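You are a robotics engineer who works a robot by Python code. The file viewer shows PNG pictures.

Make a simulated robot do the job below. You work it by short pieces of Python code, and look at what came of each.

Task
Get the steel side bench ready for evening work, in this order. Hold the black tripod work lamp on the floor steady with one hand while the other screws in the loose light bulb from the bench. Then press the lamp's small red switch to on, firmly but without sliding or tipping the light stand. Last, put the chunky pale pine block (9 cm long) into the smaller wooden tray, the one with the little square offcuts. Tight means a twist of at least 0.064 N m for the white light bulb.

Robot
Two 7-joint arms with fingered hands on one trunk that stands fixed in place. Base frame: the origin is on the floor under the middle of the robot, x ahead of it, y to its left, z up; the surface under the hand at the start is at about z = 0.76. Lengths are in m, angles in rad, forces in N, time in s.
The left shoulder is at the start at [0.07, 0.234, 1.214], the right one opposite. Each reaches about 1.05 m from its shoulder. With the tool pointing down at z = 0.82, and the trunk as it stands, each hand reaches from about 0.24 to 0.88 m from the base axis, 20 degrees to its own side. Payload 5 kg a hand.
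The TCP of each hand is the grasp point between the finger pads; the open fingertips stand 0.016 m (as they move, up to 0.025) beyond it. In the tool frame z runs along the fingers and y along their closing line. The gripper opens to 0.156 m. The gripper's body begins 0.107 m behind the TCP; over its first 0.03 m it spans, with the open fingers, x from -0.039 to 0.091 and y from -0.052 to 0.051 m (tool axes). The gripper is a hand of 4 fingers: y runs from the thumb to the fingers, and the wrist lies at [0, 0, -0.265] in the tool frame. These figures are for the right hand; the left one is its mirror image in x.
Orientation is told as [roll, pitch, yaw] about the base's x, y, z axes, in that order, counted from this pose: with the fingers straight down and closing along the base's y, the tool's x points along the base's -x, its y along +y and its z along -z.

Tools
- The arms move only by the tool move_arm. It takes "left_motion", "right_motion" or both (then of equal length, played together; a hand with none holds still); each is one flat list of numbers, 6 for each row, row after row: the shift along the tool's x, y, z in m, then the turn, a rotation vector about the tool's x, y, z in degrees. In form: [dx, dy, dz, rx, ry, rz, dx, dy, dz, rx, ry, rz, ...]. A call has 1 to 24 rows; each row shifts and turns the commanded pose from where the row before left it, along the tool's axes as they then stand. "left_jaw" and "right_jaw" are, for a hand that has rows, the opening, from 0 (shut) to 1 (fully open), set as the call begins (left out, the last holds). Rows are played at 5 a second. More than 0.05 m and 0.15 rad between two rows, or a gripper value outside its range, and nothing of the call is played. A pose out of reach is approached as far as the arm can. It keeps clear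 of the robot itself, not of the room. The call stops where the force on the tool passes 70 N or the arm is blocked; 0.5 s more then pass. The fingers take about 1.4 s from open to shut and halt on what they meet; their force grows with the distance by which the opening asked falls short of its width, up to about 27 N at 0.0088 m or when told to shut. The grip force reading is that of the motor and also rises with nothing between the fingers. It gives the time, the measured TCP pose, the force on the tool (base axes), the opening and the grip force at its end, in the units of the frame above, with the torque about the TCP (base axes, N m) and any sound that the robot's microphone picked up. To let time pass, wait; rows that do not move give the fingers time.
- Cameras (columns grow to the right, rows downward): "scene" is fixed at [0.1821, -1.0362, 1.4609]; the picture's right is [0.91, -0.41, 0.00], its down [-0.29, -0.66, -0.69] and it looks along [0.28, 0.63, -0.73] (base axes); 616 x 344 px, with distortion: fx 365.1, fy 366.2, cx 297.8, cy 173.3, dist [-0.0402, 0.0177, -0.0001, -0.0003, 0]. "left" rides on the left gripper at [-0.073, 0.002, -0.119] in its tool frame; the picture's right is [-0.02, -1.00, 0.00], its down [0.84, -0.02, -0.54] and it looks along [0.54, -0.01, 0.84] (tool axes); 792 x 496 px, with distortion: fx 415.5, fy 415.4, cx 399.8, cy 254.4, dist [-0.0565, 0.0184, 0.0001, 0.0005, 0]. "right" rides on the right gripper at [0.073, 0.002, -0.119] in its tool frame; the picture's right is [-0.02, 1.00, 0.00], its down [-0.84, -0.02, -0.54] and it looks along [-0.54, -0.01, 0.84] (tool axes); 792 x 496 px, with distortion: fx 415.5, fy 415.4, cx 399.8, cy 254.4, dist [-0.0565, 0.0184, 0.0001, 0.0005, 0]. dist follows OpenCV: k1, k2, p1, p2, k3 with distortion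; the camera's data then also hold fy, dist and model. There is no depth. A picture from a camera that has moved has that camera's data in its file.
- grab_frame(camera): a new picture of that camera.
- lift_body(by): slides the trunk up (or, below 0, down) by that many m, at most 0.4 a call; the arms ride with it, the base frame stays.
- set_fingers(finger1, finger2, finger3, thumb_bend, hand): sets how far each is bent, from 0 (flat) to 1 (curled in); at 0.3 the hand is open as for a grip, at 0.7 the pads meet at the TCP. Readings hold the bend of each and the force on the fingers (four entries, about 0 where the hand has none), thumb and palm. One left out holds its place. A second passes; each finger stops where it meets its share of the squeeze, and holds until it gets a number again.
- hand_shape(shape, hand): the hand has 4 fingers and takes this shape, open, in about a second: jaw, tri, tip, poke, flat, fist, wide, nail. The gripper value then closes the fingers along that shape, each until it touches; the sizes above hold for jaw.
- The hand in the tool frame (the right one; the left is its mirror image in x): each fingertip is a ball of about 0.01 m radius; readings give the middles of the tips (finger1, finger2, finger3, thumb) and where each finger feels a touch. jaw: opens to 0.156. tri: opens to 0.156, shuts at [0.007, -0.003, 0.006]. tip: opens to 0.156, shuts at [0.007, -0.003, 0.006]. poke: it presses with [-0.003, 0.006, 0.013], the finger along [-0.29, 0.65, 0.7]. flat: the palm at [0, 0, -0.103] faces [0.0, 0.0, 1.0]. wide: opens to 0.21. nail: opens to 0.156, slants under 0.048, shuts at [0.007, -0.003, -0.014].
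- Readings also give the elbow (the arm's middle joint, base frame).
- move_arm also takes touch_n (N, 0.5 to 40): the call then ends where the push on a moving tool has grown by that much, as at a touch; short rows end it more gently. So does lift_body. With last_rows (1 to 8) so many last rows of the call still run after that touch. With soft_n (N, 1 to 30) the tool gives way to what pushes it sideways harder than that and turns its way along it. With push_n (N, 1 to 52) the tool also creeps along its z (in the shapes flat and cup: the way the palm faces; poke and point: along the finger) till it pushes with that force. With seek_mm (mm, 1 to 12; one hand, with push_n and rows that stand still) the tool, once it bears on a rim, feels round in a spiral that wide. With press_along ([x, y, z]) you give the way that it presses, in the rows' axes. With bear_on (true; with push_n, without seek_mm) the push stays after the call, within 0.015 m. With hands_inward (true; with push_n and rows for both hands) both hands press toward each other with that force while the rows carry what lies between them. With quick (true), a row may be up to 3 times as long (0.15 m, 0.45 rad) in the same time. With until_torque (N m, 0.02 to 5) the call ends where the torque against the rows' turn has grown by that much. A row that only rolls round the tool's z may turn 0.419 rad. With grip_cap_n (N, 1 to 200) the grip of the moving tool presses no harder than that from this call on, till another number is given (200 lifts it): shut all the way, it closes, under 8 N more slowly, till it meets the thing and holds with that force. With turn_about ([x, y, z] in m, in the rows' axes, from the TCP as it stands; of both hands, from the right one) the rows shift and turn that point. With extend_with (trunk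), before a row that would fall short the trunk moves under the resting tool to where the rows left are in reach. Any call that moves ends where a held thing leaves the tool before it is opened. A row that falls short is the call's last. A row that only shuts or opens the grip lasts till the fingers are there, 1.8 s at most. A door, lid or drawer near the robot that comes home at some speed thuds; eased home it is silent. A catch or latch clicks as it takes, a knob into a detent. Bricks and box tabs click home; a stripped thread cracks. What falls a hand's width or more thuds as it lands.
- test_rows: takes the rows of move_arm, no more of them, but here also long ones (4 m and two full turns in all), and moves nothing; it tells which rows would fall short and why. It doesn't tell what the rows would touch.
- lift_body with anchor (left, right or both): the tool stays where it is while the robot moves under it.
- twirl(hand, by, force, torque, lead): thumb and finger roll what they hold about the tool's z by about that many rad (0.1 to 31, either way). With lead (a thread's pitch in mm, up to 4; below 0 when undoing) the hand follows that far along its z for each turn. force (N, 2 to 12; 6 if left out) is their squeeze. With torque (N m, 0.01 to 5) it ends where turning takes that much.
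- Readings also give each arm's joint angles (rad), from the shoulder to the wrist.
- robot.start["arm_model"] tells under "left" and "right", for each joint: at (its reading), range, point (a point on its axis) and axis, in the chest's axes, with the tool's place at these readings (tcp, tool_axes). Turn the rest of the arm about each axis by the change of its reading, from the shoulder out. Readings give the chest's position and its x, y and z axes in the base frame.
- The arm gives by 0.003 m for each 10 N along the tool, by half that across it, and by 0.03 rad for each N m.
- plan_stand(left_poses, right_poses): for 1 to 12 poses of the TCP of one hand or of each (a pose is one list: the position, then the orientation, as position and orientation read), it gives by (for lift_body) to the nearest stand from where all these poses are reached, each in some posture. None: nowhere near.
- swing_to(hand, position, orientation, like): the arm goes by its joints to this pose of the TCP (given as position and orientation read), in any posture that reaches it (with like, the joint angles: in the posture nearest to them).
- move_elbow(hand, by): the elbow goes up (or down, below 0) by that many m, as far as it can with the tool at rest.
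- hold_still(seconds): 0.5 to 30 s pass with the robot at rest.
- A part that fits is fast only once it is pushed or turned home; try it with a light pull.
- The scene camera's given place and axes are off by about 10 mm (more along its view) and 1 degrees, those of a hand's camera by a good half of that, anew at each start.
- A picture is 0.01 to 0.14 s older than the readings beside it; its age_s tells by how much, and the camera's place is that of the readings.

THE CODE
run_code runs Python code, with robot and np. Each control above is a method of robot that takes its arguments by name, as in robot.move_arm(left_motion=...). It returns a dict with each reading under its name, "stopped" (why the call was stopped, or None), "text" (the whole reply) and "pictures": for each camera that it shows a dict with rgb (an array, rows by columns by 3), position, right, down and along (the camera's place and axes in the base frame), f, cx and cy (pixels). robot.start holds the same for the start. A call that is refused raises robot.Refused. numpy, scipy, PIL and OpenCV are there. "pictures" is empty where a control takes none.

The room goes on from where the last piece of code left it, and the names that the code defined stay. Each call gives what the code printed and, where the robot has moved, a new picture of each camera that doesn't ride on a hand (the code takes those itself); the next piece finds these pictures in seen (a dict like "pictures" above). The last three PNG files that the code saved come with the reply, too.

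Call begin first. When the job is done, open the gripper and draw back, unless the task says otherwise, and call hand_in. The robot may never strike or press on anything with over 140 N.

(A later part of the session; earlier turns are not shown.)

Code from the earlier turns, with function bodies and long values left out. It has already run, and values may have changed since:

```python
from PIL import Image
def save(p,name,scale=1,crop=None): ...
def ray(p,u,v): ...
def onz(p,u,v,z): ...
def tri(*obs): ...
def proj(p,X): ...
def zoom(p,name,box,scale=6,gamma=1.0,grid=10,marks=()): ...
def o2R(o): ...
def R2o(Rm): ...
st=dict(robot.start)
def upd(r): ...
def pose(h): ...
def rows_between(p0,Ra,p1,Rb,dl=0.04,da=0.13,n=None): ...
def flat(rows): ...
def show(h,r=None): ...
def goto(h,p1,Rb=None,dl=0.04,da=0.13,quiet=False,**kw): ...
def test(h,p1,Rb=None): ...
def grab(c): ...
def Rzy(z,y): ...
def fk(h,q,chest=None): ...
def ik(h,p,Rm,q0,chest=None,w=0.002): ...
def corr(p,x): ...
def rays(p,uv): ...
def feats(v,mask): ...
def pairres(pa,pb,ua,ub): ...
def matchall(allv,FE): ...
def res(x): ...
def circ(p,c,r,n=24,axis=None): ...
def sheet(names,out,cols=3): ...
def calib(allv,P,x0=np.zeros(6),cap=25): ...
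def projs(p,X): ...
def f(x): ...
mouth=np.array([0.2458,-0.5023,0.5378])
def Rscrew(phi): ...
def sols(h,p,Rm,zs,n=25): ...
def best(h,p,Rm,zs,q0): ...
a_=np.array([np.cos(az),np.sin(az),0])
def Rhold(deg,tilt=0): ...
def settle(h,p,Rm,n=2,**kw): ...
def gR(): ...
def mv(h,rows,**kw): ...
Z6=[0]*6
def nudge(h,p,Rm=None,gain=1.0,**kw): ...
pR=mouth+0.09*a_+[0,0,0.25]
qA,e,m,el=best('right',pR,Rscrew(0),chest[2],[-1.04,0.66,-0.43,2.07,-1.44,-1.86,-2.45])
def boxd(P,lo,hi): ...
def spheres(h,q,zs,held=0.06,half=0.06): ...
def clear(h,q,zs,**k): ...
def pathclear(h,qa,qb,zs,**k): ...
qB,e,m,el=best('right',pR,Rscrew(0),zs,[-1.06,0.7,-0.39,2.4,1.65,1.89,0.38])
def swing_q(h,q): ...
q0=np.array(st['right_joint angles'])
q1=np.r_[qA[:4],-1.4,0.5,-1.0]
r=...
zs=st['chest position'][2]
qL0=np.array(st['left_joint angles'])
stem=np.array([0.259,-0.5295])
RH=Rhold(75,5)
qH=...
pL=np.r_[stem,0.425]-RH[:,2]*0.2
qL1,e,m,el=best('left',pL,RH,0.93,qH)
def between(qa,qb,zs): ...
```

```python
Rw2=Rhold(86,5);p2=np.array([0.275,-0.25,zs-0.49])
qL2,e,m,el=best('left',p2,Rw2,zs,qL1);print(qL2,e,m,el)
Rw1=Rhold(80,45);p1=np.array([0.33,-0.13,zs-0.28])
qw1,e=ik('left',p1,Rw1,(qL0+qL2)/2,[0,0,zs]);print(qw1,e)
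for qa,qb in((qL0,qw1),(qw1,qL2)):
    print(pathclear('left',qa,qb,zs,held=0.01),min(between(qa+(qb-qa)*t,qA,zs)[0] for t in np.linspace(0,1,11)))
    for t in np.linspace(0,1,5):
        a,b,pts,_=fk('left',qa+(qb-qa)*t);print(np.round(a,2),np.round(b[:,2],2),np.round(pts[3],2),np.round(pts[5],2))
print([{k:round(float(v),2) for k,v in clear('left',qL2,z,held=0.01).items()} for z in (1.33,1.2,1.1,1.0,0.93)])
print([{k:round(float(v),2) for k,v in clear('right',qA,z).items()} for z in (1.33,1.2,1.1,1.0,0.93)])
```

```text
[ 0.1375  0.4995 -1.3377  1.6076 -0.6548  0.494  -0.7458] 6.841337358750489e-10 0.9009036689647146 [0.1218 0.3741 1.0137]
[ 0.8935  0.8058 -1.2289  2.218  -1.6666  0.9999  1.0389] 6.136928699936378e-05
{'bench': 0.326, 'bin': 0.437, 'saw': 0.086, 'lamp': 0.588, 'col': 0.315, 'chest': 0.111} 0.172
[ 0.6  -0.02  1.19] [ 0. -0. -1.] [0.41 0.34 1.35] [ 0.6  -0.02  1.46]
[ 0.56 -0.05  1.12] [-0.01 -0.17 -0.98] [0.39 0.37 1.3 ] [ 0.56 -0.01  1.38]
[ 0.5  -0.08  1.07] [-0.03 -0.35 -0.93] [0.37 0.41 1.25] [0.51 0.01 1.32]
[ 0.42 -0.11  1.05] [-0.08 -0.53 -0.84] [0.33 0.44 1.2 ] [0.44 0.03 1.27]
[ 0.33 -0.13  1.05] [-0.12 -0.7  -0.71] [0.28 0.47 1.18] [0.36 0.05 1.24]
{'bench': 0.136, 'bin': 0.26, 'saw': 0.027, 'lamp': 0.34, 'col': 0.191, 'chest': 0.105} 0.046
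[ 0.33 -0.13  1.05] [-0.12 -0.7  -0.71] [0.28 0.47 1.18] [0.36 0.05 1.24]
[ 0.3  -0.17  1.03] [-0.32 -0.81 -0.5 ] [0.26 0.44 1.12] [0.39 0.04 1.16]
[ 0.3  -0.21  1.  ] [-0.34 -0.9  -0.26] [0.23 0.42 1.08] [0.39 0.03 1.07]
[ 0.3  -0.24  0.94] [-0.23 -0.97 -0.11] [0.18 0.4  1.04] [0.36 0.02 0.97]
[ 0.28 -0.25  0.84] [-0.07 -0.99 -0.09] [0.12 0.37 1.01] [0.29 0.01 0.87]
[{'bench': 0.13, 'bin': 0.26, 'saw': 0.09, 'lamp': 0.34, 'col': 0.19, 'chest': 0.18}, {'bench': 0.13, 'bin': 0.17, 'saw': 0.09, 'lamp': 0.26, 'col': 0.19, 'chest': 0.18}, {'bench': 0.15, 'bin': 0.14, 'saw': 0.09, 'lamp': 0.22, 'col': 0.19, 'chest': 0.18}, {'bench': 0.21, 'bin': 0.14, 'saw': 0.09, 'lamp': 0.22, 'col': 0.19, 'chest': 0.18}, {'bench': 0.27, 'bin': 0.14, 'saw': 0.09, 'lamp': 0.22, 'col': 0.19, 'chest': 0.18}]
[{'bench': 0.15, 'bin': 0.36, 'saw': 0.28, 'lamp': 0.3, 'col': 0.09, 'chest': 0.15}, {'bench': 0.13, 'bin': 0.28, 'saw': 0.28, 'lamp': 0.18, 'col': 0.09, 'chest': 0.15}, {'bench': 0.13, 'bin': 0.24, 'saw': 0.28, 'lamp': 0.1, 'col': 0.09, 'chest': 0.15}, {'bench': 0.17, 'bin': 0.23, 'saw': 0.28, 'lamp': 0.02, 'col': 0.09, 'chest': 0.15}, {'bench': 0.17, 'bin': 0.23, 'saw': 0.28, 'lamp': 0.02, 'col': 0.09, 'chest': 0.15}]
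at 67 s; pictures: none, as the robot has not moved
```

```python
mv('left',[Z6]*3,left_jaw=0.45)
qs=[qL0,qw1]
for t in (0.33,0.66):
    Rm=Rhold(80+6*t,45-40*t);pw=(p1-0.265*Rw1[:,2])*(1-t)+(p2-0.265*Rw2[:,2])*t+[-0.02,0,0]
    q,e=ik('left',pw+0.265*Rm[:,2],Rm,qw1+(qL2-qw1)*t,[0,0,zs]);qs.append(q);print(e)
qs.append(qL2)
for qa,qb in zip(qs,qs[1:]): print(np.round(qb,2),pathclear('left',qa,qb,zs,held=0.01),min(between(qa+(qb-qa)*t,qA,zs)[0] for t in np.linspace(0,1,11)))
swing_q('left',(qL0+qw1)/2);swing_q('left',qw1)
```

```text
left t 69.9 p [ 0.6022 -0.0202  1.1929] o [ 0.    -0.001 -0.001] F [-0.6, -0.2, 0.1] M [-0.02, 0.01, 0.02] w 0.0708 g 0.0 elb [0.4074, 0.3411, 1.355] stop None
2.8943607762388956e-05
3.2269885375988174e-05
[ 0.89  0.81 -1.23  2.22 -1.67  1.    1.04] {'bench': 0.326, 'bin': 0.437, 'saw': 0.086, 'lamp': 0.588, 'col': 0.315, 'chest': 0.111} 0.172
[ 0.58  0.77 -1.29  2.14 -1.77  0.68  0.83] {'bench': 0.248, 'bin': 0.384, 'saw': 0.112, 'lamp': 0.493, 'col': 0.28, 'chest': 0.076} 0.089
[ 0.43  0.69 -1.46  1.91 -1.27  0.34  0.12] {'bench': 0.185, 'bin': 0.323, 'saw': 0.072, 'lamp': 0.411, 'col': 0.262, 'chest': 0.076} 0.045
[ 0.14  0.5  -1.34  1.61 -0.65  0.49 -0.75] {'bench': 0.136, 'bin': 0.26, 'saw': 0.081, 'lamp': 0.34, 'col': 0.191, 'chest': 0.114} 0.038
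[ 1.25  0.6  -1.28  1.8  -1.62  1.41  0.23] [ 1.248  0.604 -1.279  1.803 -1.625  1.414  0.227] [ 0.4981 -0.0794  1.0684] 0.1 None
[ 0.89  0.81 -1.23  2.22 -1.67  1.    1.04] [ 0.908  0.812 -1.243  2.222 -1.667  0.99   1.047] [ 0.3305 -0.1295  1.0526] 0.1 None
at 74 s; pictures: scene
```

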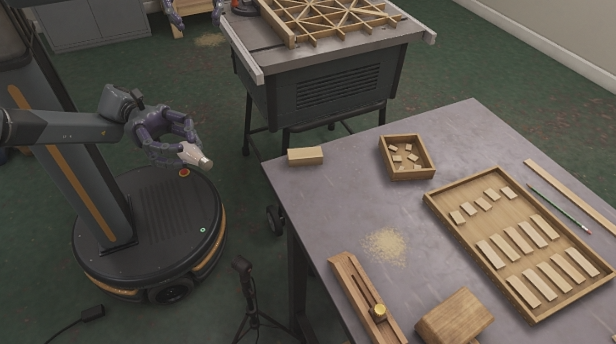

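```python
Lv=[grab('left')]
for q in qs[2:]:
    r=swing_q('left',q)
    robot.hold_still(seconds=0.5);Lv.append(grab('left'))
    if r['stopped']: break
upd(robot.hold_still(seconds=0.5));show('left');show('right')
W=np.vstack([np.hstack([v['rgb'] for v in Lv[:2]]),np.hstack([v['rgb'] for v in Lv[2:4]])])
Image.fromarray(W).save('a.png')
```

```text
[ 0.58  0.77 -1.29  2.14 -1.77  0.68  0.83] [ 0.593  0.766 -1.3    2.136 -1.77   0.675  0.833] [ 0.2882 -0.1826  0.9769] 0.0 None
[ 0.43  0.69 -1.46  1.91 -1.27  0.34  0.12] [ 0.405  0.684 -1.44   1.906 -1.288  0.354  0.119] [ 0.2699 -0.2221  0.9092] 0.1 None
[ 0.14  0.5  -1.34  1.61 -0.65  0.49 -0.75] [ 0.129  0.496 -1.325  1.604 -0.679  0.499 -0.73 ] [ 0.2749 -0.2507  0.8445] 0.1 None
left t 81.1 p [ 0.2745 -0.2508  0.8446] o [-0.007  1.48   1.492] F [0.0, -0.4, 0.4] M [0.05, -0.05, -0.02] w 0.0708 g 0.0 elb [0.1177, 0.3736, 1.0134] stop None
right t 81.1 p [ 0.2077 -0.4218  0.9083] o [-0.481  1.568  1.55 ] F [-0.5, -0.1, -0.4] M [0.0, 0.0, -0.01] w 0.0182 g 7.0 elb [-0.1647, -0.423, 1.1543] stop None
at 81 s; pictures: scene, a.png
```

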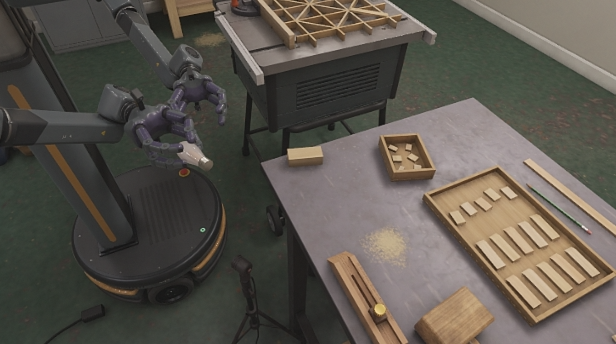

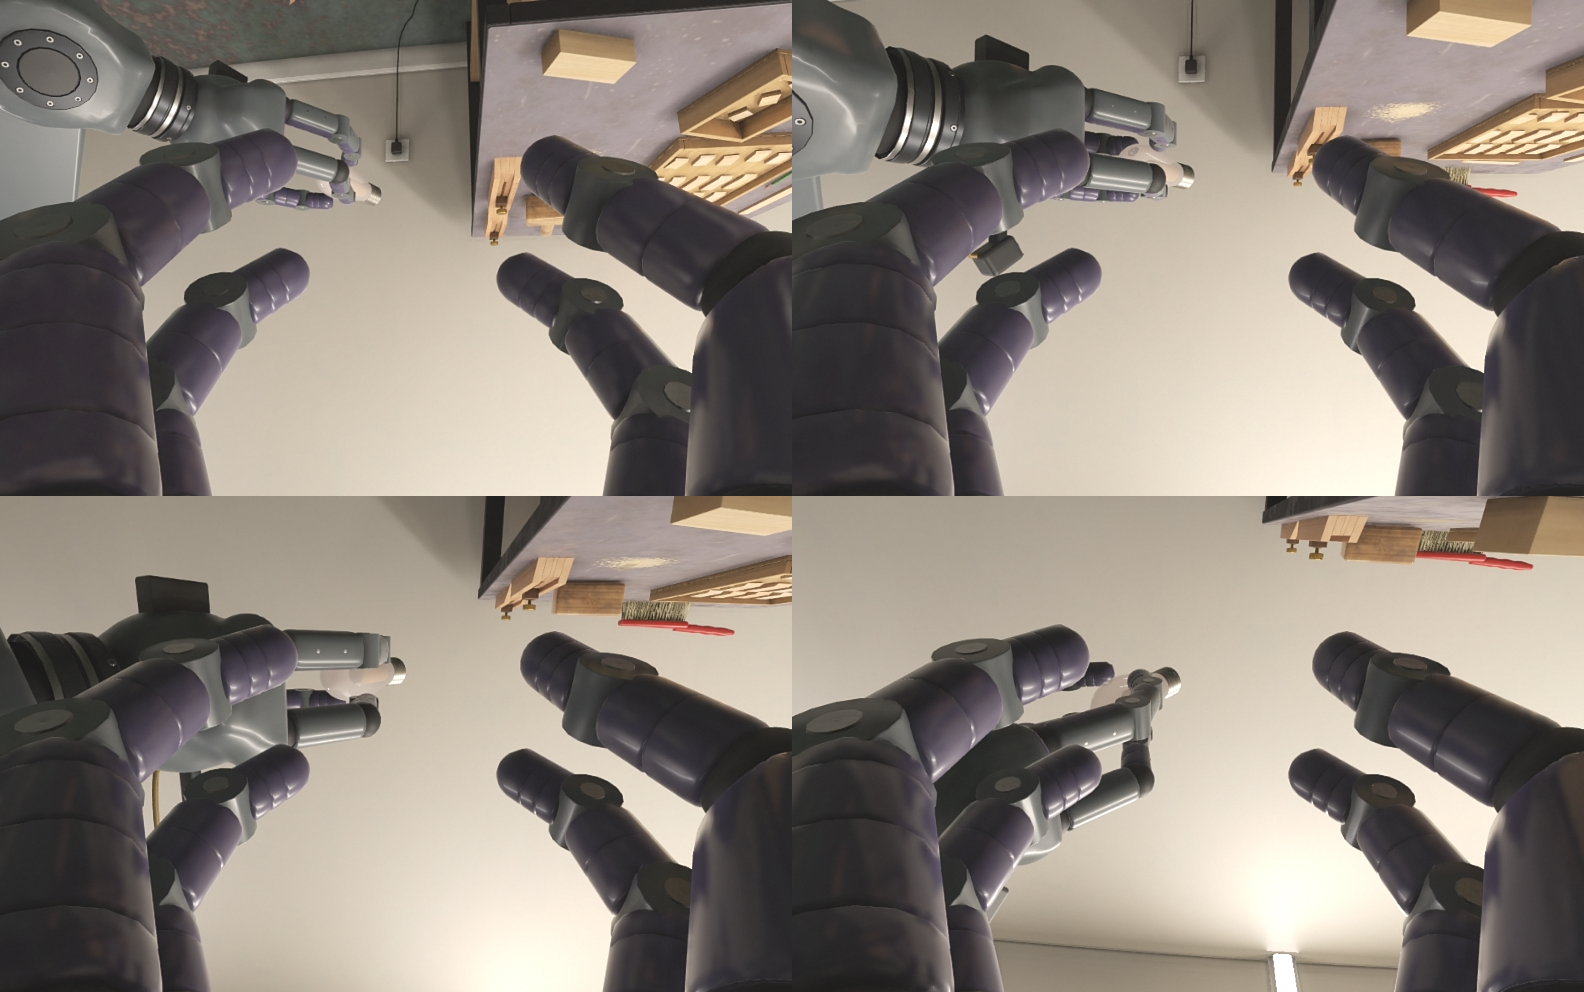

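```python
v=gR();zoom(v,'a.png',(0,0,792,496),1.8,0.7,50)
def toolpt(v,h,u,w,x):
    p,Rm=pose(h);o,d=ray(v,u,w);o=Rm.T@(o-p);d=Rm.T@d;return o+d*(x-o[0])/d[0]
print(toolpt(v,'right',288,184,0.034),toolpt(v,'right',522,171,0.034),toolpt(v,'right',286,296,-0.010),toolpt(v,'right',508,294,-0.010))
sc=seen['scene'];zoom(sc,'b.png',(90,50,250,190),7,0.7)
```

```text
[ 0.034  -0.0275 -0.0239] [ 0.034   0.0353 -0.018 ] [-0.01   -0.0374 -0.0153] [-0.01    0.0371 -0.0163]
at 81 s; pictures: a.png, b.png
```

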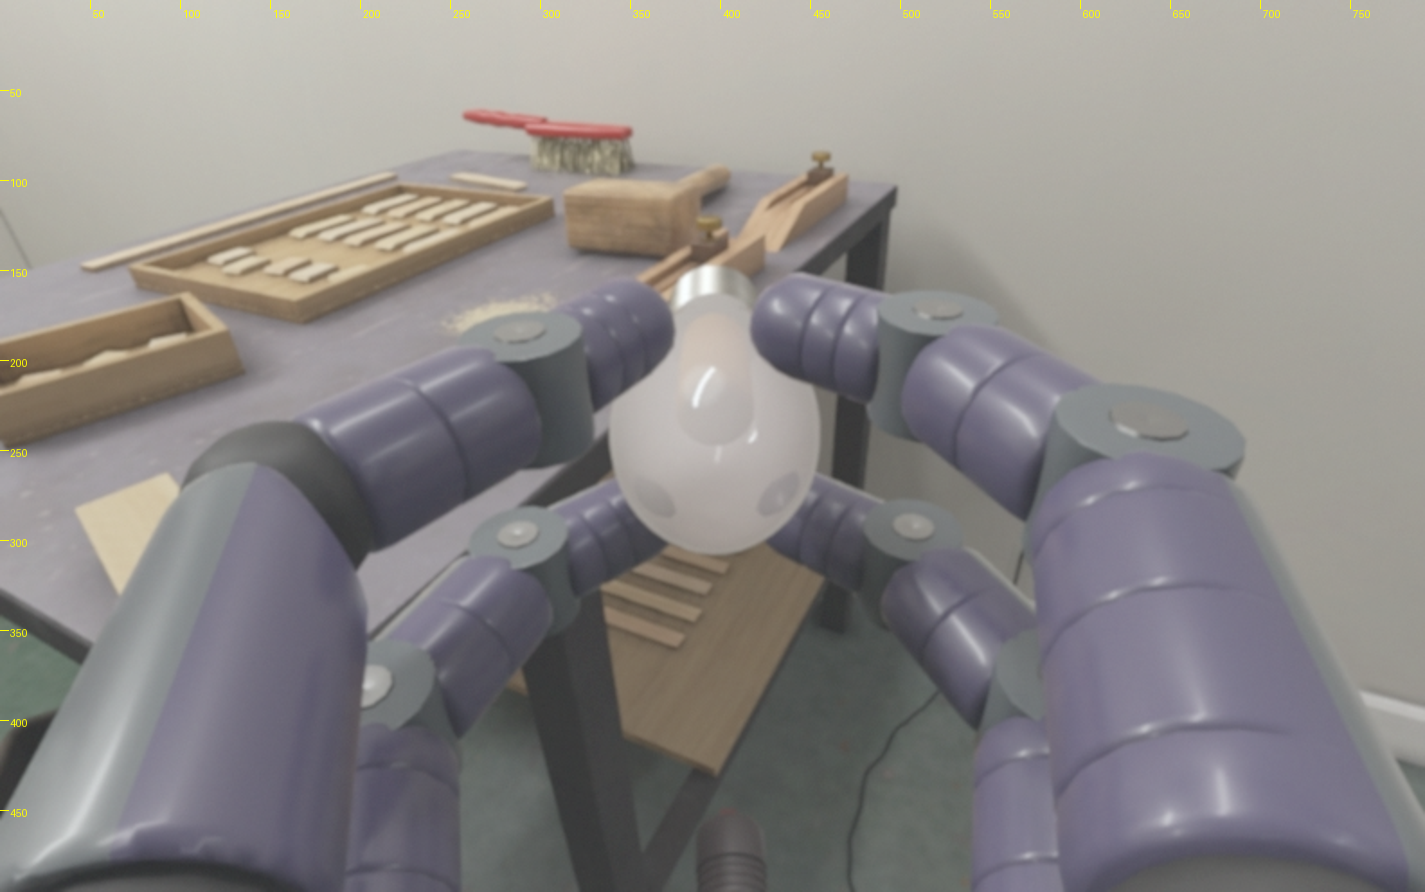

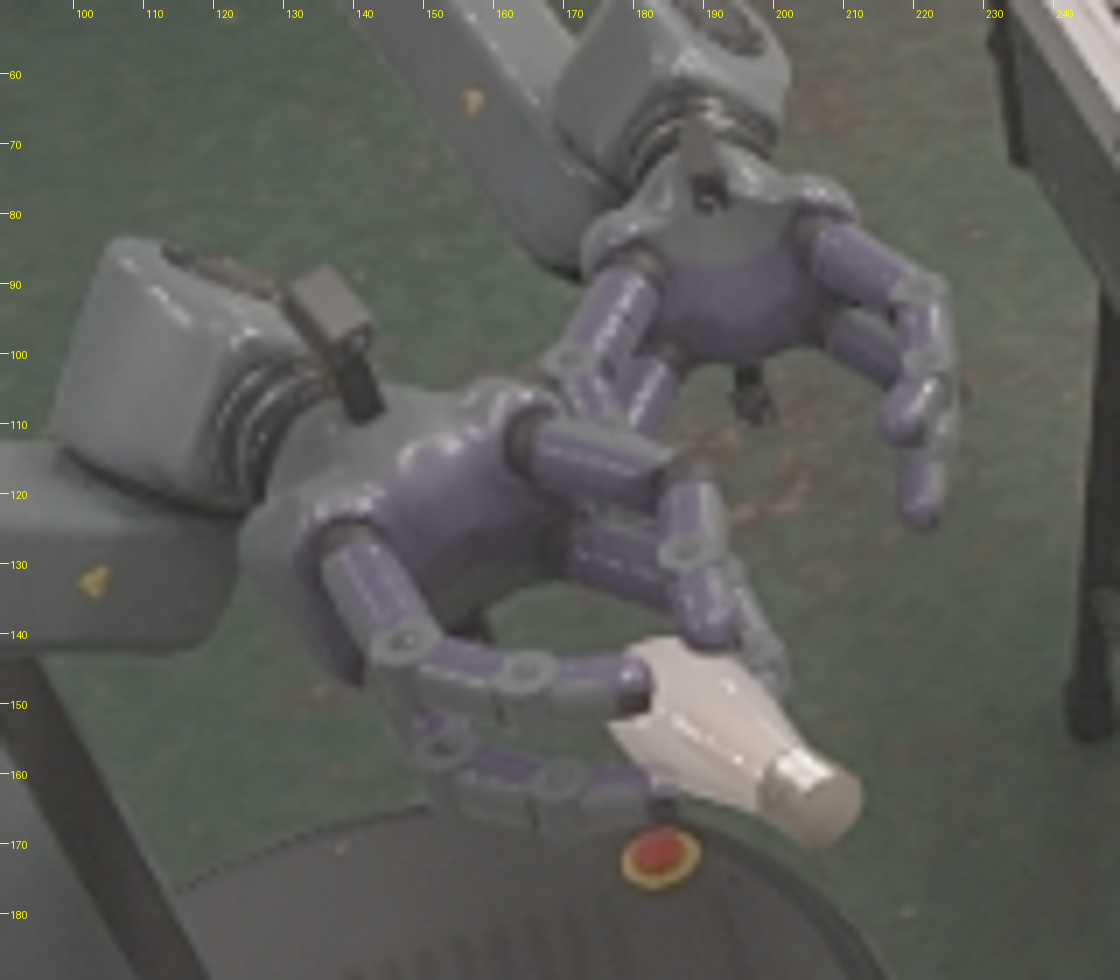

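```python
print(toolpt(v,'right',639,233,0.034),toolpt(v,'right',207,379,-0.010))
r=upd(robot.lift_body(by=-0.22));print(st['chest position'],r['stopped'])
upd(robot.hold_still(seconds=0.7));Ra=gR();La=grab('left')
r=upd(robot.lift_body(by=-0.08));print(st['chest position'],r['stopped'])
upd(robot.hold_still(seconds=0.7));Rb_=gR();Lb=grab('left')
show('left');show('right')
def lampmarks(v):
    return circ(v,mouth,0.0135,12,a_)+circ(v,mouth,0.02,12,a_)+[proj(v,np.r_[stem,z]) for z in np.arange(0.34,0.50,0.02)]
zoom(Ra,'a.png',(250,200,550,496),3.5,0.6,50,lampmarks(Ra))
zoom(Rb_,'b.png',(250,140,550,440),3.5,0.6,50,lampmarks(Rb_))
zoom(Lb,'c.png',(0,0,792,496),1.6,0.7,50,lampmarks(Lb))
```

```text
[ 0.034   0.0508 -0.0525] [-0.01   -0.051  -0.0508]
[-0.0011, -0.0009, 1.1157] None
[0.0014, 0.0006, 1.0347] None
left t 87.3 p [ 0.2749 -0.2504  0.5454] o [-0.009  1.481  1.494] F [0.4, -1.3, -0.2] M [0.01, 0.0, 0.04] w 0.0708 g 0.0 elb [0.1176, 0.3749, 0.713] stop None
right t 87.3 p [ 0.2069 -0.4216  0.6084] o [-0.497  1.567  1.534] F [0.0, -0.7, -0.6] M [0.04, -0.01, 0.0] w 0.0182 g 6.5 elb [-0.163, -0.4262, 0.851] stop None
at 87 s; pictures: scene, a.png, b.png, c.png
```

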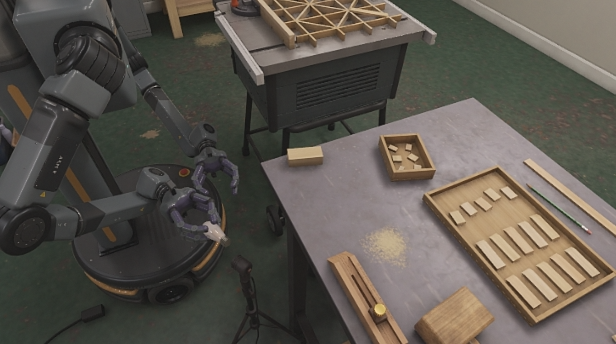

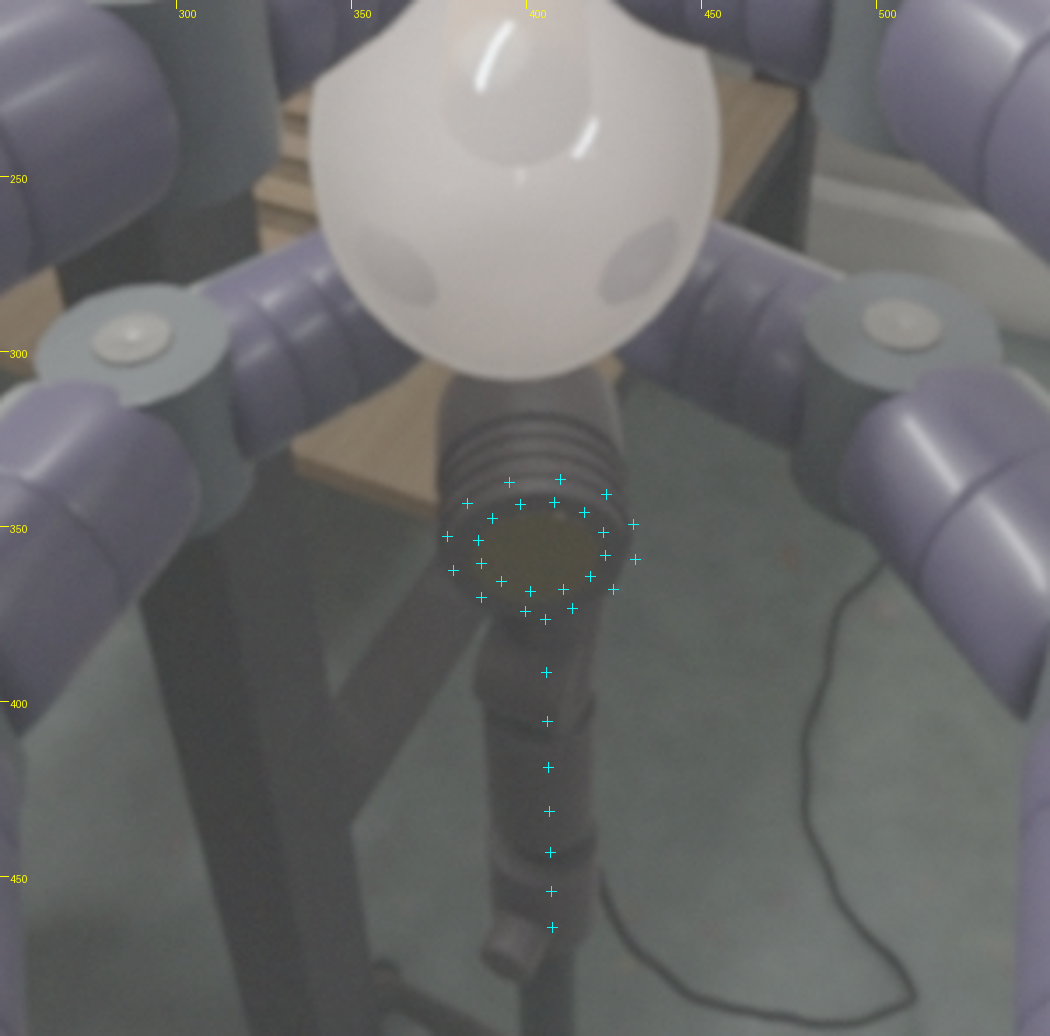

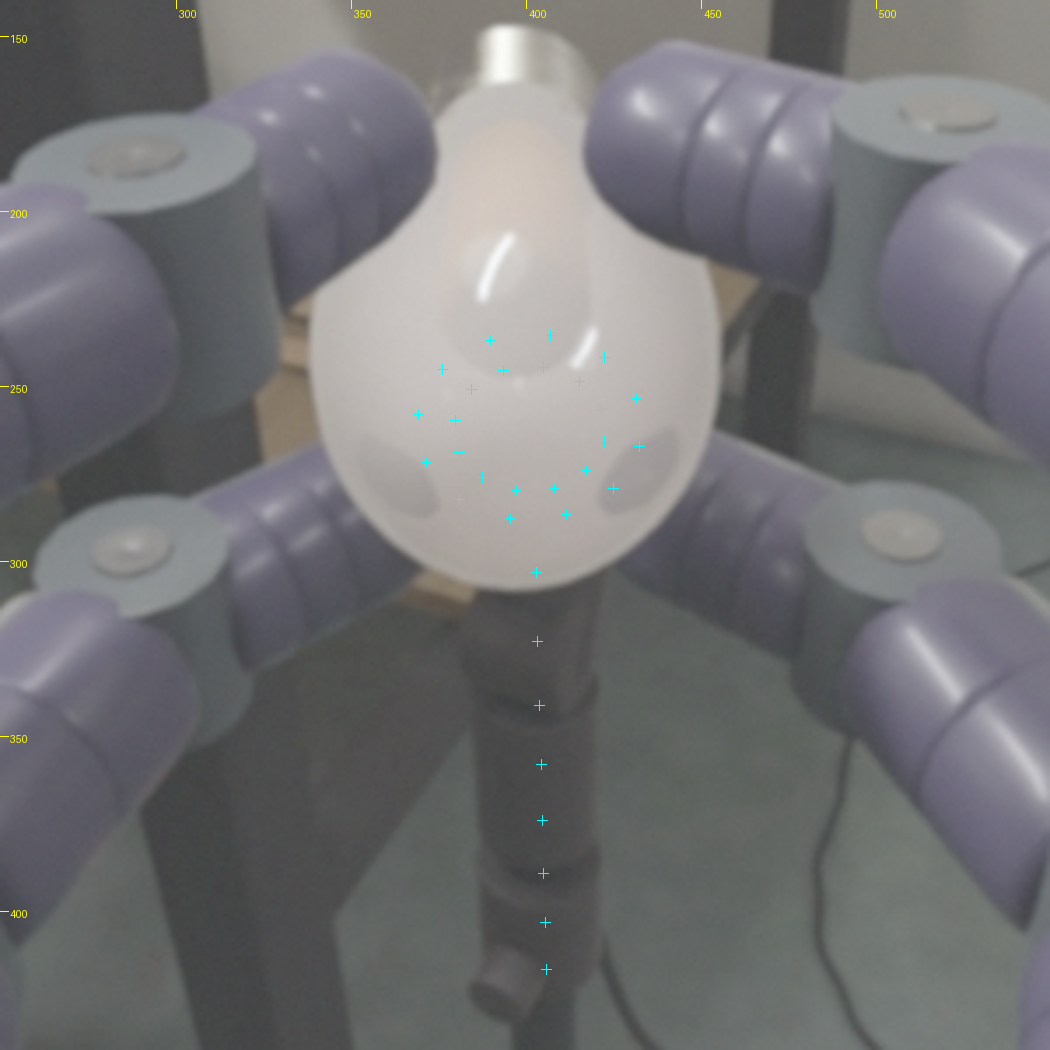

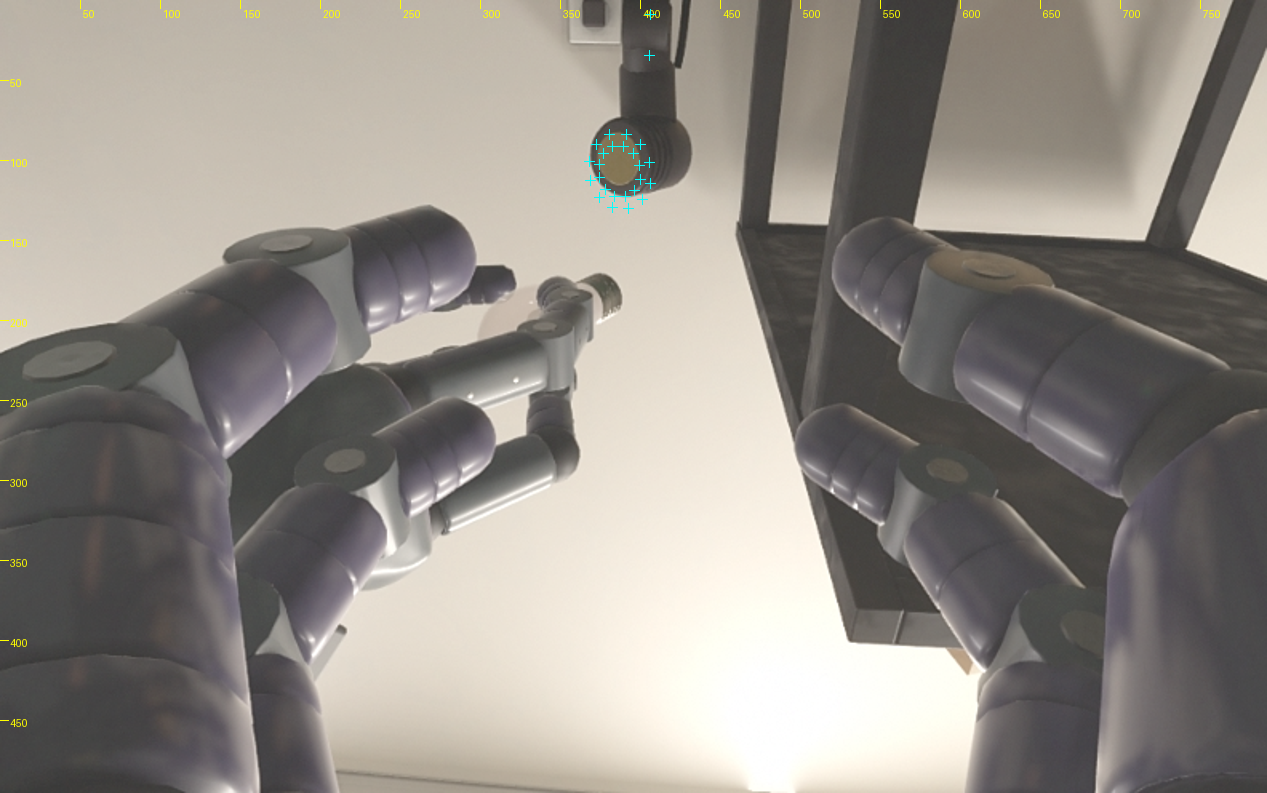

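```python
zoom(Lb,'c.png',(340,0,460,140),7,0.6,10)
r=upd(robot.lift_body(by=-0.065));print(st['chest position'],r['stopped'])
upd(robot.hold_still(seconds=0.5));Lc=grab('left')
r=upd(robot.lift_body(by=-0.045,anchor='right'));print(st['chest position'],r['stopped'])
upd(robot.hold_still(seconds=0.7));Rc=gR();Ld=grab('left')
show('left');show('right');print(st['right_joint angles'],st['left_joint angles'])
zoom(Rc,'a.png',(250,60,550,360),3.5,0.6,50,lampmarks(Rc))
zoom(Ld,'b.png',(0,0,792,496),1.6,0.7,50,lampmarks(Ld))
```

```text
[-0.0003, 0.0001, 0.9695] None
[0.0006, 0.0002, 0.9267] None
left t 91.4 p [ 0.2742 -0.2511  0.4341] o [-0.008  1.48   1.493] F [0.1, 0.4, -0.1] M [-0.01, -0.02, -0.03] w 0.0708 g 0.0 elb [0.1177, 0.3731, 0.605] stop None
right t 91.4 p [ 0.2061 -0.4225  0.5438] o [-0.495  1.567  1.533] F [-0.1, 0.1, 0.3] M [0.03, 0.01, 0.01] w 0.0182 g 6.8 elb [-0.1639, -0.4399, 0.768] stop None
[-1.082, 0.663, -0.401, 2.129, -1.45, -1.852, -2.478] [0.127, 0.496, -1.325, 1.602, -0.677, 0.499, -0.731]
at 91 s; pictures: scene, c.png, a.png, b.png
```

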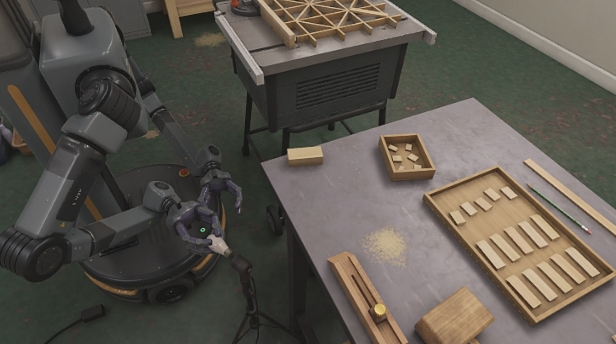

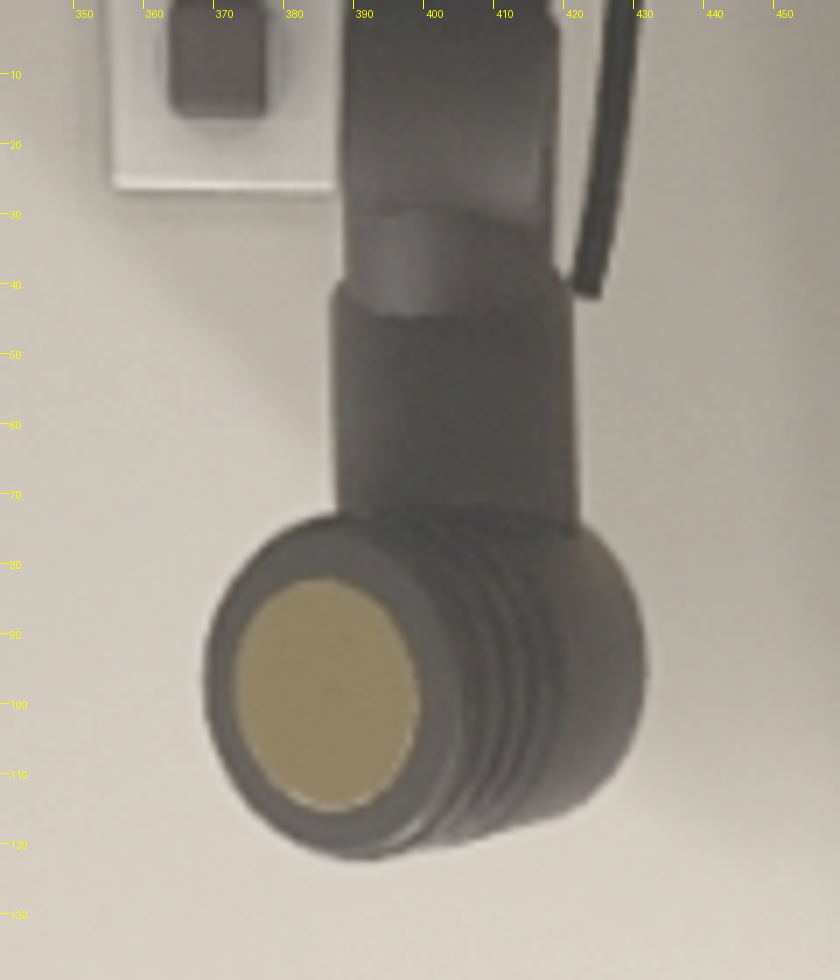

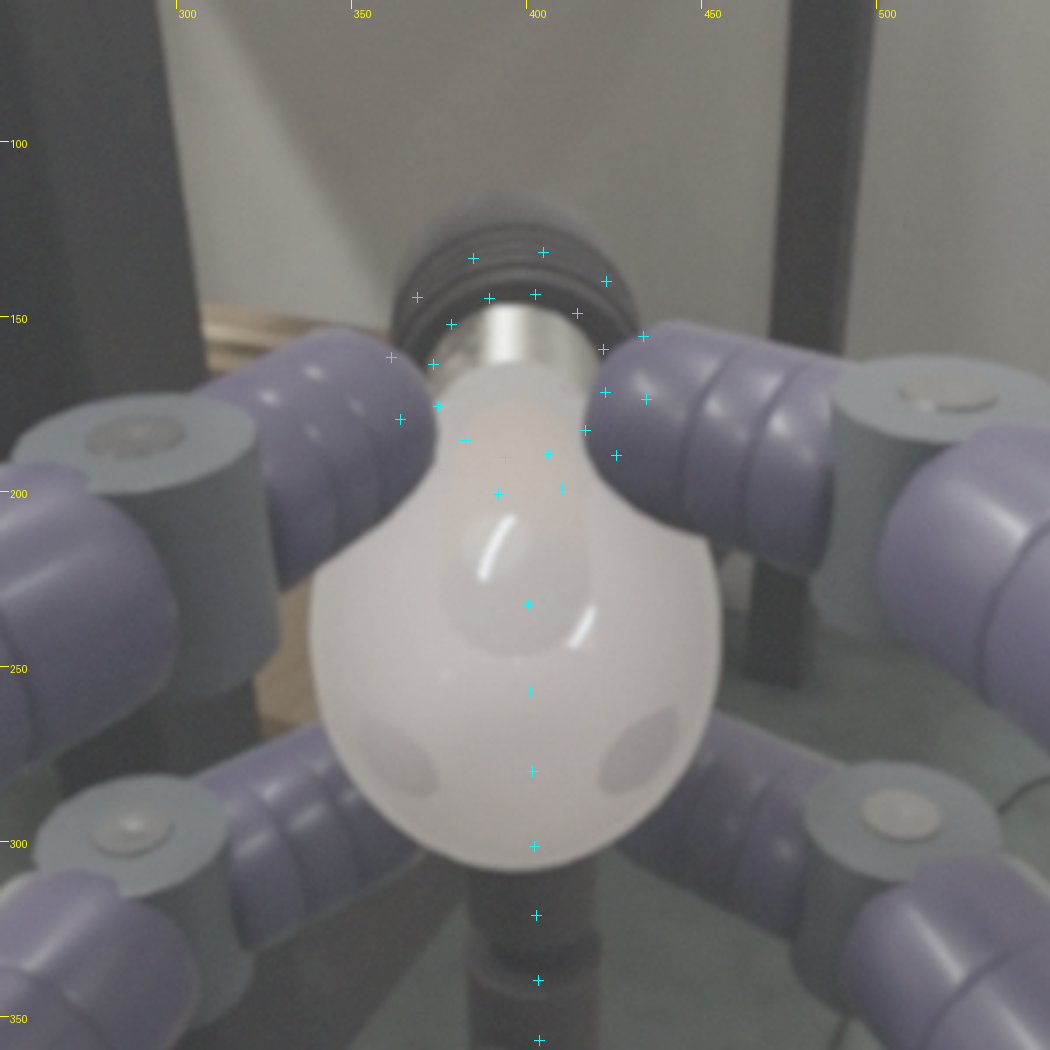

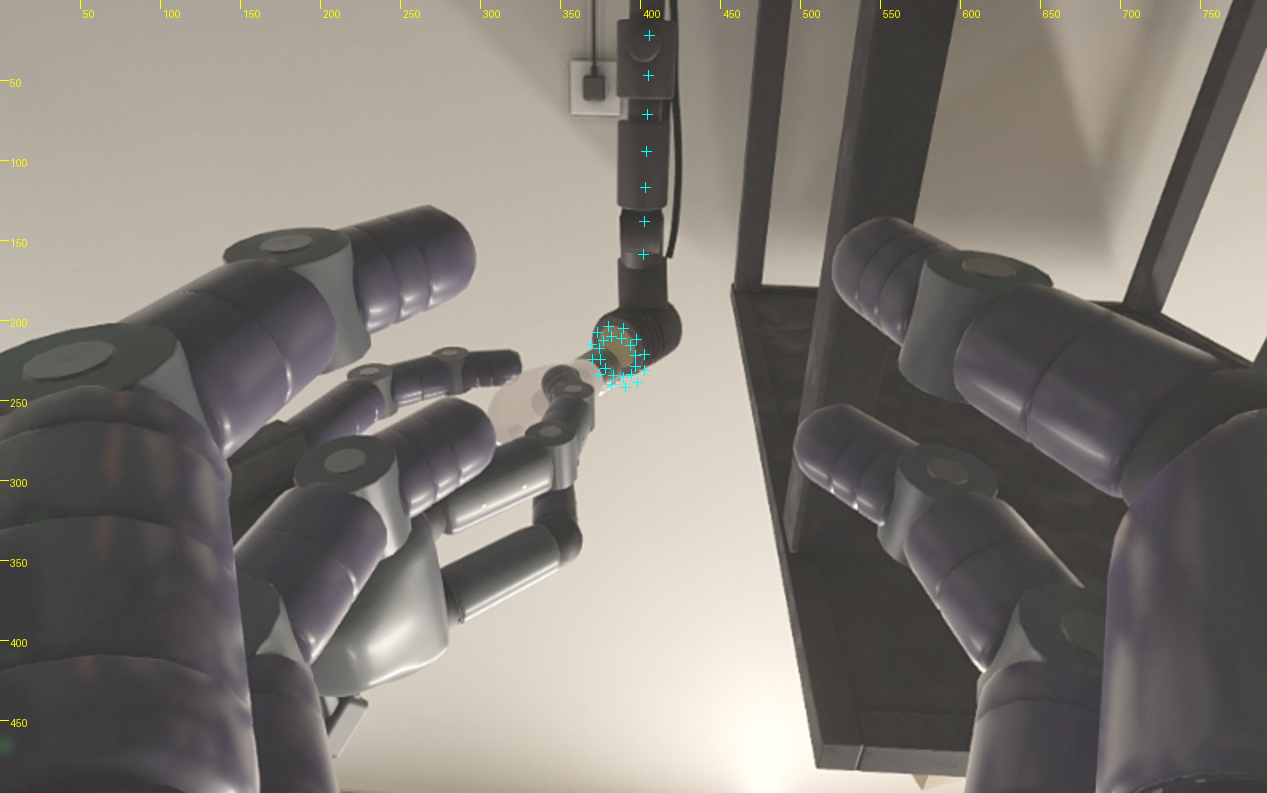

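```python
RH=Rhold(81,3);pH=np.r_[0.2595,-0.5295,0.402]-0.006*RH[:,2]
test('left',pH,RH)
goto('left',pH-0.2*RH[:,2],RH,dl=0.02,da=0.04)
goto('left',pH-0.05*RH[:,2],RH,dl=0.015,touch_n=4)
upd(robot.hold_still(seconds=0.5));Le=grab('left');print(st['left_joint angles'],st['chest position'])
zoom(Le,'b.png',(0,0,792,496),1.6,0.6,50,lampmarks(Le))
```

```text
left hand would fall short: row 6 (row 6: the arm would meet the robot's body; short by 0.033 m and 0.017 rad; the last pose is in reach with the trunk moved by -0.1 m; with extend_with the robot looks for a place from which the rows are in reach)
left fingertips at the last pose, as now bent (base frame): [[0.217, -0.521, 0.382], [0.217, -0.523, 0.426], [0.304, -0.536, 0.426], [0.305, -0.534, 0.382]]
left t 92.9 p [ 0.2935 -0.3248  0.4136] o [0.042 1.519 1.46 ] F [-0.4, 0.4, 0.5] M [0.02, 0.07, 0.02] w 0.0708 g 0.0 elb [0.1592, 0.287, 0.5885] stop None
left t 100.4 p [ 0.2662 -0.4735  0.4059] o [0.063 1.523 1.47 ] F [0.0, -0.9, -0.9] M [0.02, -0.01, 0.0] w 0.0708 g 0.1 elb [0.2222, 0.1598, 0.6137] stop None
[0.473, -0.119, -1.796, 1.019, 0.126, 0.468, -1.189] [0.0008, 0.0008, 0.9233]
at 101 s; pictures: scene, b.png
```

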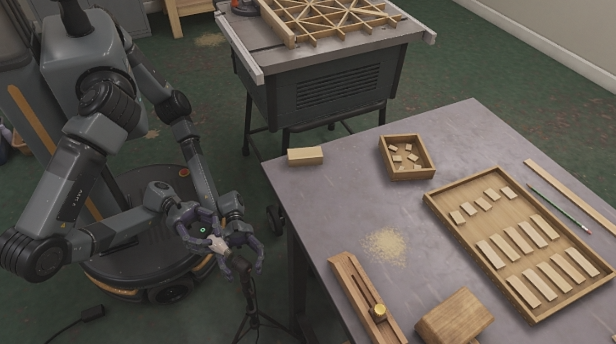

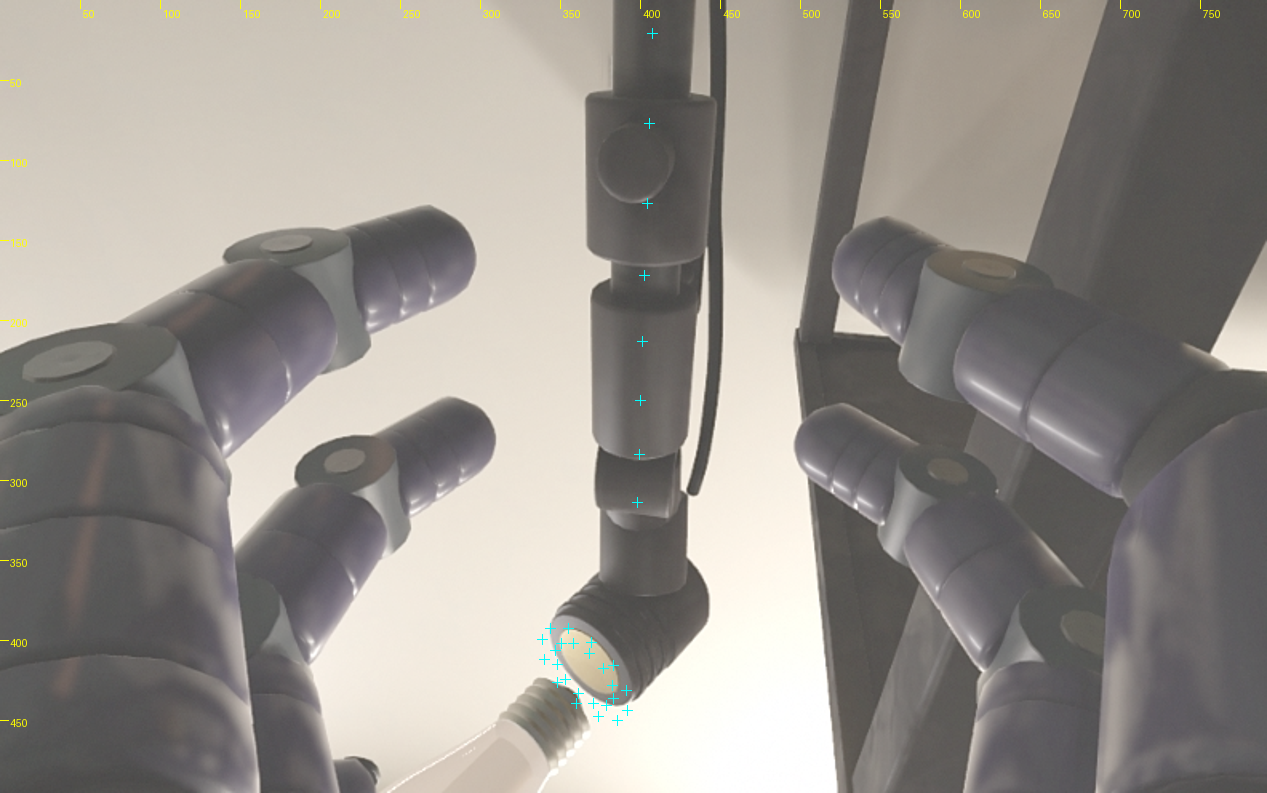

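```python
def tst(h,p1,Rb,dl=0.005):
    p0,Ra=pose(h);rows=rows_between(p0,Ra,np.array(p1),Rb,dl,0.05)
    if len(rows)>24: rows=rows_between(p0,Ra,np.array(p1),Rb,n=24)
    return len(rows),robot.test_rows(**{h+'_motion':flat(rows)})['text'].split('\n')[0]
for deg,tilt,z in [(81,3,0.402),(90,3,0.402),(97,3,0.402),(90,12,0.402),(81,12,0.402),(90,8,0.428),(72,3,0.402)]:
    Rh=Rhold(deg,tilt);print(deg,tilt,z,tst('left',np.r_[0.2595,-0.5295,z]-0.006*Rh[:,2],Rh))
```

```text
81 3 0.402 (11, "left hand would fall short: row 5, 6, 7, 8, 9, 10, 11 (row 5: the arm would meet the robot's body; short by 0.005 m and 0.0 rad; the last pose is in reach with the trunk moved by -0.1 m; with extend_with the robot looks for a place from which the rows are in reach)")
90 3 0.402 (11, "left hand would fall short: row 6, 7, 8, 9, 10, 11 (row 6: the arm would meet the robot's body; short by 0.005 m and 0.017 rad; the last pose is in reach with the trunk moved by -0.1 m; with extend_with the robot looks for a place from which the rows are in reach)")
97 3 0.402 (11, "left hand would fall short: row 6, 7, 8, 9, 10, 11 (row 6: the arm would meet the robot's body; short by 0.005 m and 0.035 rad; the last pose is in reach with the trunk moved by -0.2 m; with extend_with the robot looks for a place from which the rows are in reach)")
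90 12 0.402 (11, "left hand would fall short: row 10, 11 (row 10: the arm would meet the robot's body; short by 0.005 m and 0.017 rad; the last pose is in reach with the trunk moved by -0.05 m; with extend_with the robot looks for a place from which the rows are in reach)")
81 12 0.402 (11, "left hand would fall short: row 9, 10, 11 (row 9: the arm would meet the robot's body; short by 0.005 m and 0.017 rad; the last pose is in reach with the trunk moved by -0.05 m; with extend_with the robot looks for a place from which the rows are in reach)")
90 8 0.428 (12, 'left hand would fall short: row 11, 12 (row 11: the arm would meet the other arm; short by 0.004 m and 0.017 rad; the last pose is in reach with the trunk moved by -0.05 m; with extend_with the robot looks for a place from which the rows are in reach)')
72 3 0.402 (11, "left hand would fall short: row 4, 5, 6, 7, 8, 9, 10, 11 (row 4: the arm would meet the robot's body; short by 0.004 m and 0.017 rad; the last pose is in reach with the trunk moved by -0.1 m; with extend_with the robot looks for a place from which the rows are in reach)")
at 101 s; pictures: scene
```

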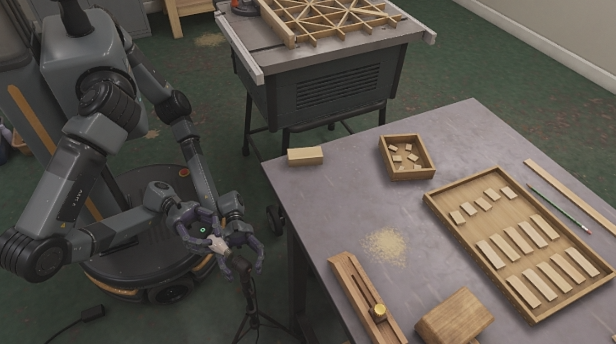

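```python
def handpts(h,ytip):
    s=1 if h=='right' else -1;S=[]
    k=ytip-0.018
    pl=np.array([[ytip,0.006],[0.035+0.7*k,-0.018],[0.051+0.35*k,-0.051],[0.040,-0.103]])
    for sx in(-1,1):
        for sy in(-1,1):
            for a,b in zip(pl,pl[1:]):
                for t in np.linspace(0,1,5):
                    q=a+(b-a)*t;S.append([sx*0.022,sy*q[0],q[1],0.0135])
    for x in np.linspace(-0.024,0.024,4):
        for y in np.linspace(-0.034,0.034,5):
            for z in (-0.115,-0.135,-0.15): S.append([x,y,z,0.018])
    for z in(-0.18,-0.21): S.append([0,0,z,0.04])
    S+=[[0,0,-0.265,0.065],[s*0.078,0,-0.125,0.02],[s*0.055,0,-0.13,0.012],[-s*0.052,0,-0.12,0.01],[-s*0.052,0,-0.145,0.01]]
    return np.array(S)
def hh(pl,Rl,pr,Rr):
    A=handpts('left',0.025);B=handpts('right',0.03)
    PA=pl+A[:,:3]@Rl.T;PB=pr+B[:,:3]@Rr.T
    return (np.linalg.norm(PA[:,None]-PB[None],axis=2)-A[:,3:]-B[:,3]).min()
phis=np.arange(-30,211,30);print(phis)
for deg,tilt,z in [(81,3,0.402),(81,10,0.402),(81,15,0.402),(76,15,0.402),(88,15,0.402),(81,20,0.402),(81,20,0.385)]:
    Rh=Rhold(deg,tilt);pl=np.r_[0.2595,-0.5295,z]-0.006*Rh[:,2]
    print(deg,tilt,z,[int(1000*min(hh(pl,Rh,mouth+d*a_,Rscrew(np.radians(f))) for d in(0.036,0.055))) for f in phis],tst('left',pl,Rh)[1][:110])
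for z1 in (0.92,0.91,0.90,0.89):
    print(z1,[np.round(best('right',mouth+d*a_,Rscrew(0),z1,st['right_joint angles'])[2],3) for d in (0.035,0.055,0.07)])
```

```text
[-30   0  30  60  90 120 150 180 210]
81 3 0.402 [25, 35, 45, 30, 22, 25, 25, 35, 24] left hand would fall short: row 5, 6, 7, 8, 9, 10, 11 (row 5: the arm would meet the robot's body; short by 0.
81 10 0.402 [12, 21, 38, 21, 8, 13, 12, 21, 18] left hand would fall short: row 7, 8, 9, 10, 11 (row 7: the arm would meet the robot's body; short by 0.004 m 
81 15 0.402 [0, 10, 32, 14, 0, 5, 0, 10, 18] left hand would fall short: row 10, 11 (row 10: the arm would meet the robot's body; short by 0.005 m and 0.01
76 15 0.402 [5, 17, 35, 18, 5, 9, 5, 17, 28] left hand would fall short: row 8, 9, 10, 11 (row 8: the arm would meet the robot's body; short by 0.004 m and
88 15 0.402 [-4, 2, 21, 7, -7, -4, -4, 2, 1] left hand would fall short: row 11 (row 11: the arm would meet the robot's body; short by 0.004 m and 0.017 ra
81 20 0.402 [-11, 1, 21, 8, -8, -7, -11, 1, 19] left hand would fall short: row 10, 11 (row 10: the arm would meet the robot's body; short by 0.005 m and 0.03
81 20 0.385 [2, 13, 36, 20, 3, 9, 2, 13, 22] left hand would fall short: row 9, 10, 11 (row 9: the arm would meet the robot's body; short by 0.004 m and 0.
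0.92 [np.float64(0.081), np.float64(0.084), np.float64(0.086)]
0.91 [np.float64(0.062), np.float64(0.068), np.float64(0.071)]
0.9 [np.float64(0.043), np.float64(0.051), np.float64(0.055)]
0.89 [np.float64(0.022), np.float64(0.033), np.float64(0.039)]
at 101 s; pictures: scene
```

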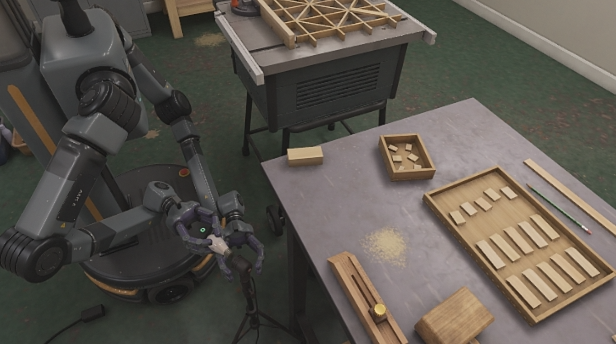

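```python
r=upd(robot.lift_body(by=-0.022,anchor='both'));print(st['chest position'],r['stopped'])
show('left');show('right');print(st['right_joint angles'],st['left_joint angles'])
for deg,tilt,z in [(81,10,0.397),(81,12,0.397),(84,12,0.397),(81,14,0.396),(78,14,0.396),(81,16,0.395)]:
    Rh=Rhold(deg,tilt);pl=np.r_[0.2595,-0.5295,z]-0.006*Rh[:,2]
    print(deg,tilt,z,[int(1000*min(hh(pl,Rh,mouth+d*a_,Rscrew(np.radians(f))) for d in(0.036,0.055))) for f in phis],tst('left',pl,Rh)[1][:110])
print(tst('right',mouth+0.03*a_,Rscrew(0)))
```

```text
[0.0008, 0.0004, 0.9038] None
left t 102.0 p [ 0.266  -0.4737  0.4058] o [0.066 1.522 1.47 ] F [0.2, -0.4, 0.8] M [0.0, -0.03, -0.02] w 0.0708 g 0.1 elb [0.2296, 0.1717, 0.5932] stop None
right t 102.0 p [ 0.2062 -0.4219  0.5436] o [-0.479  1.567  1.55 ] F [-0.2, 0.1, -0.2] M [-0.01, -0.02, 0.03] w 0.0191 g 6.8 elb [-0.1698, -0.4481, 0.7538] stop None
[-1.122, 0.686, -0.382, 2.197, -1.456, -1.868, -2.508] [0.494, -0.089, -1.791, 1.105, 0.129, 0.415, -1.182]
81 10 0.397 [17, 25, 43, 26, 13, 17, 17, 25, 20] left hand would fall short: row 11 (row 11: the arm would meet the robot's body; short by 0.005 m and 0.017 ra
81 12 0.397 [12, 20, 41, 23, 9, 13, 12, 20, 19] every row is in reach
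84 12 0.397 [9, 17, 36, 21, 7, 9, 9, 17, 15] every row is in reach
81 14 0.396 [8, 17, 39, 21, 6, 10, 8, 17, 19] every row is in reach
78 14 0.396 [10, 21, 41, 24, 9, 15, 10, 21, 25] left hand would fall short: row 11 (row 11: the arm would meet the robot's body; short by 0.004 m and 0.017 ra
81 16 0.395 [4, 14, 36, 19, 3, 8, 4, 14, 20] every row is in reach
(12, 'every row is in reach')
at 102 s; pictures: scene
```

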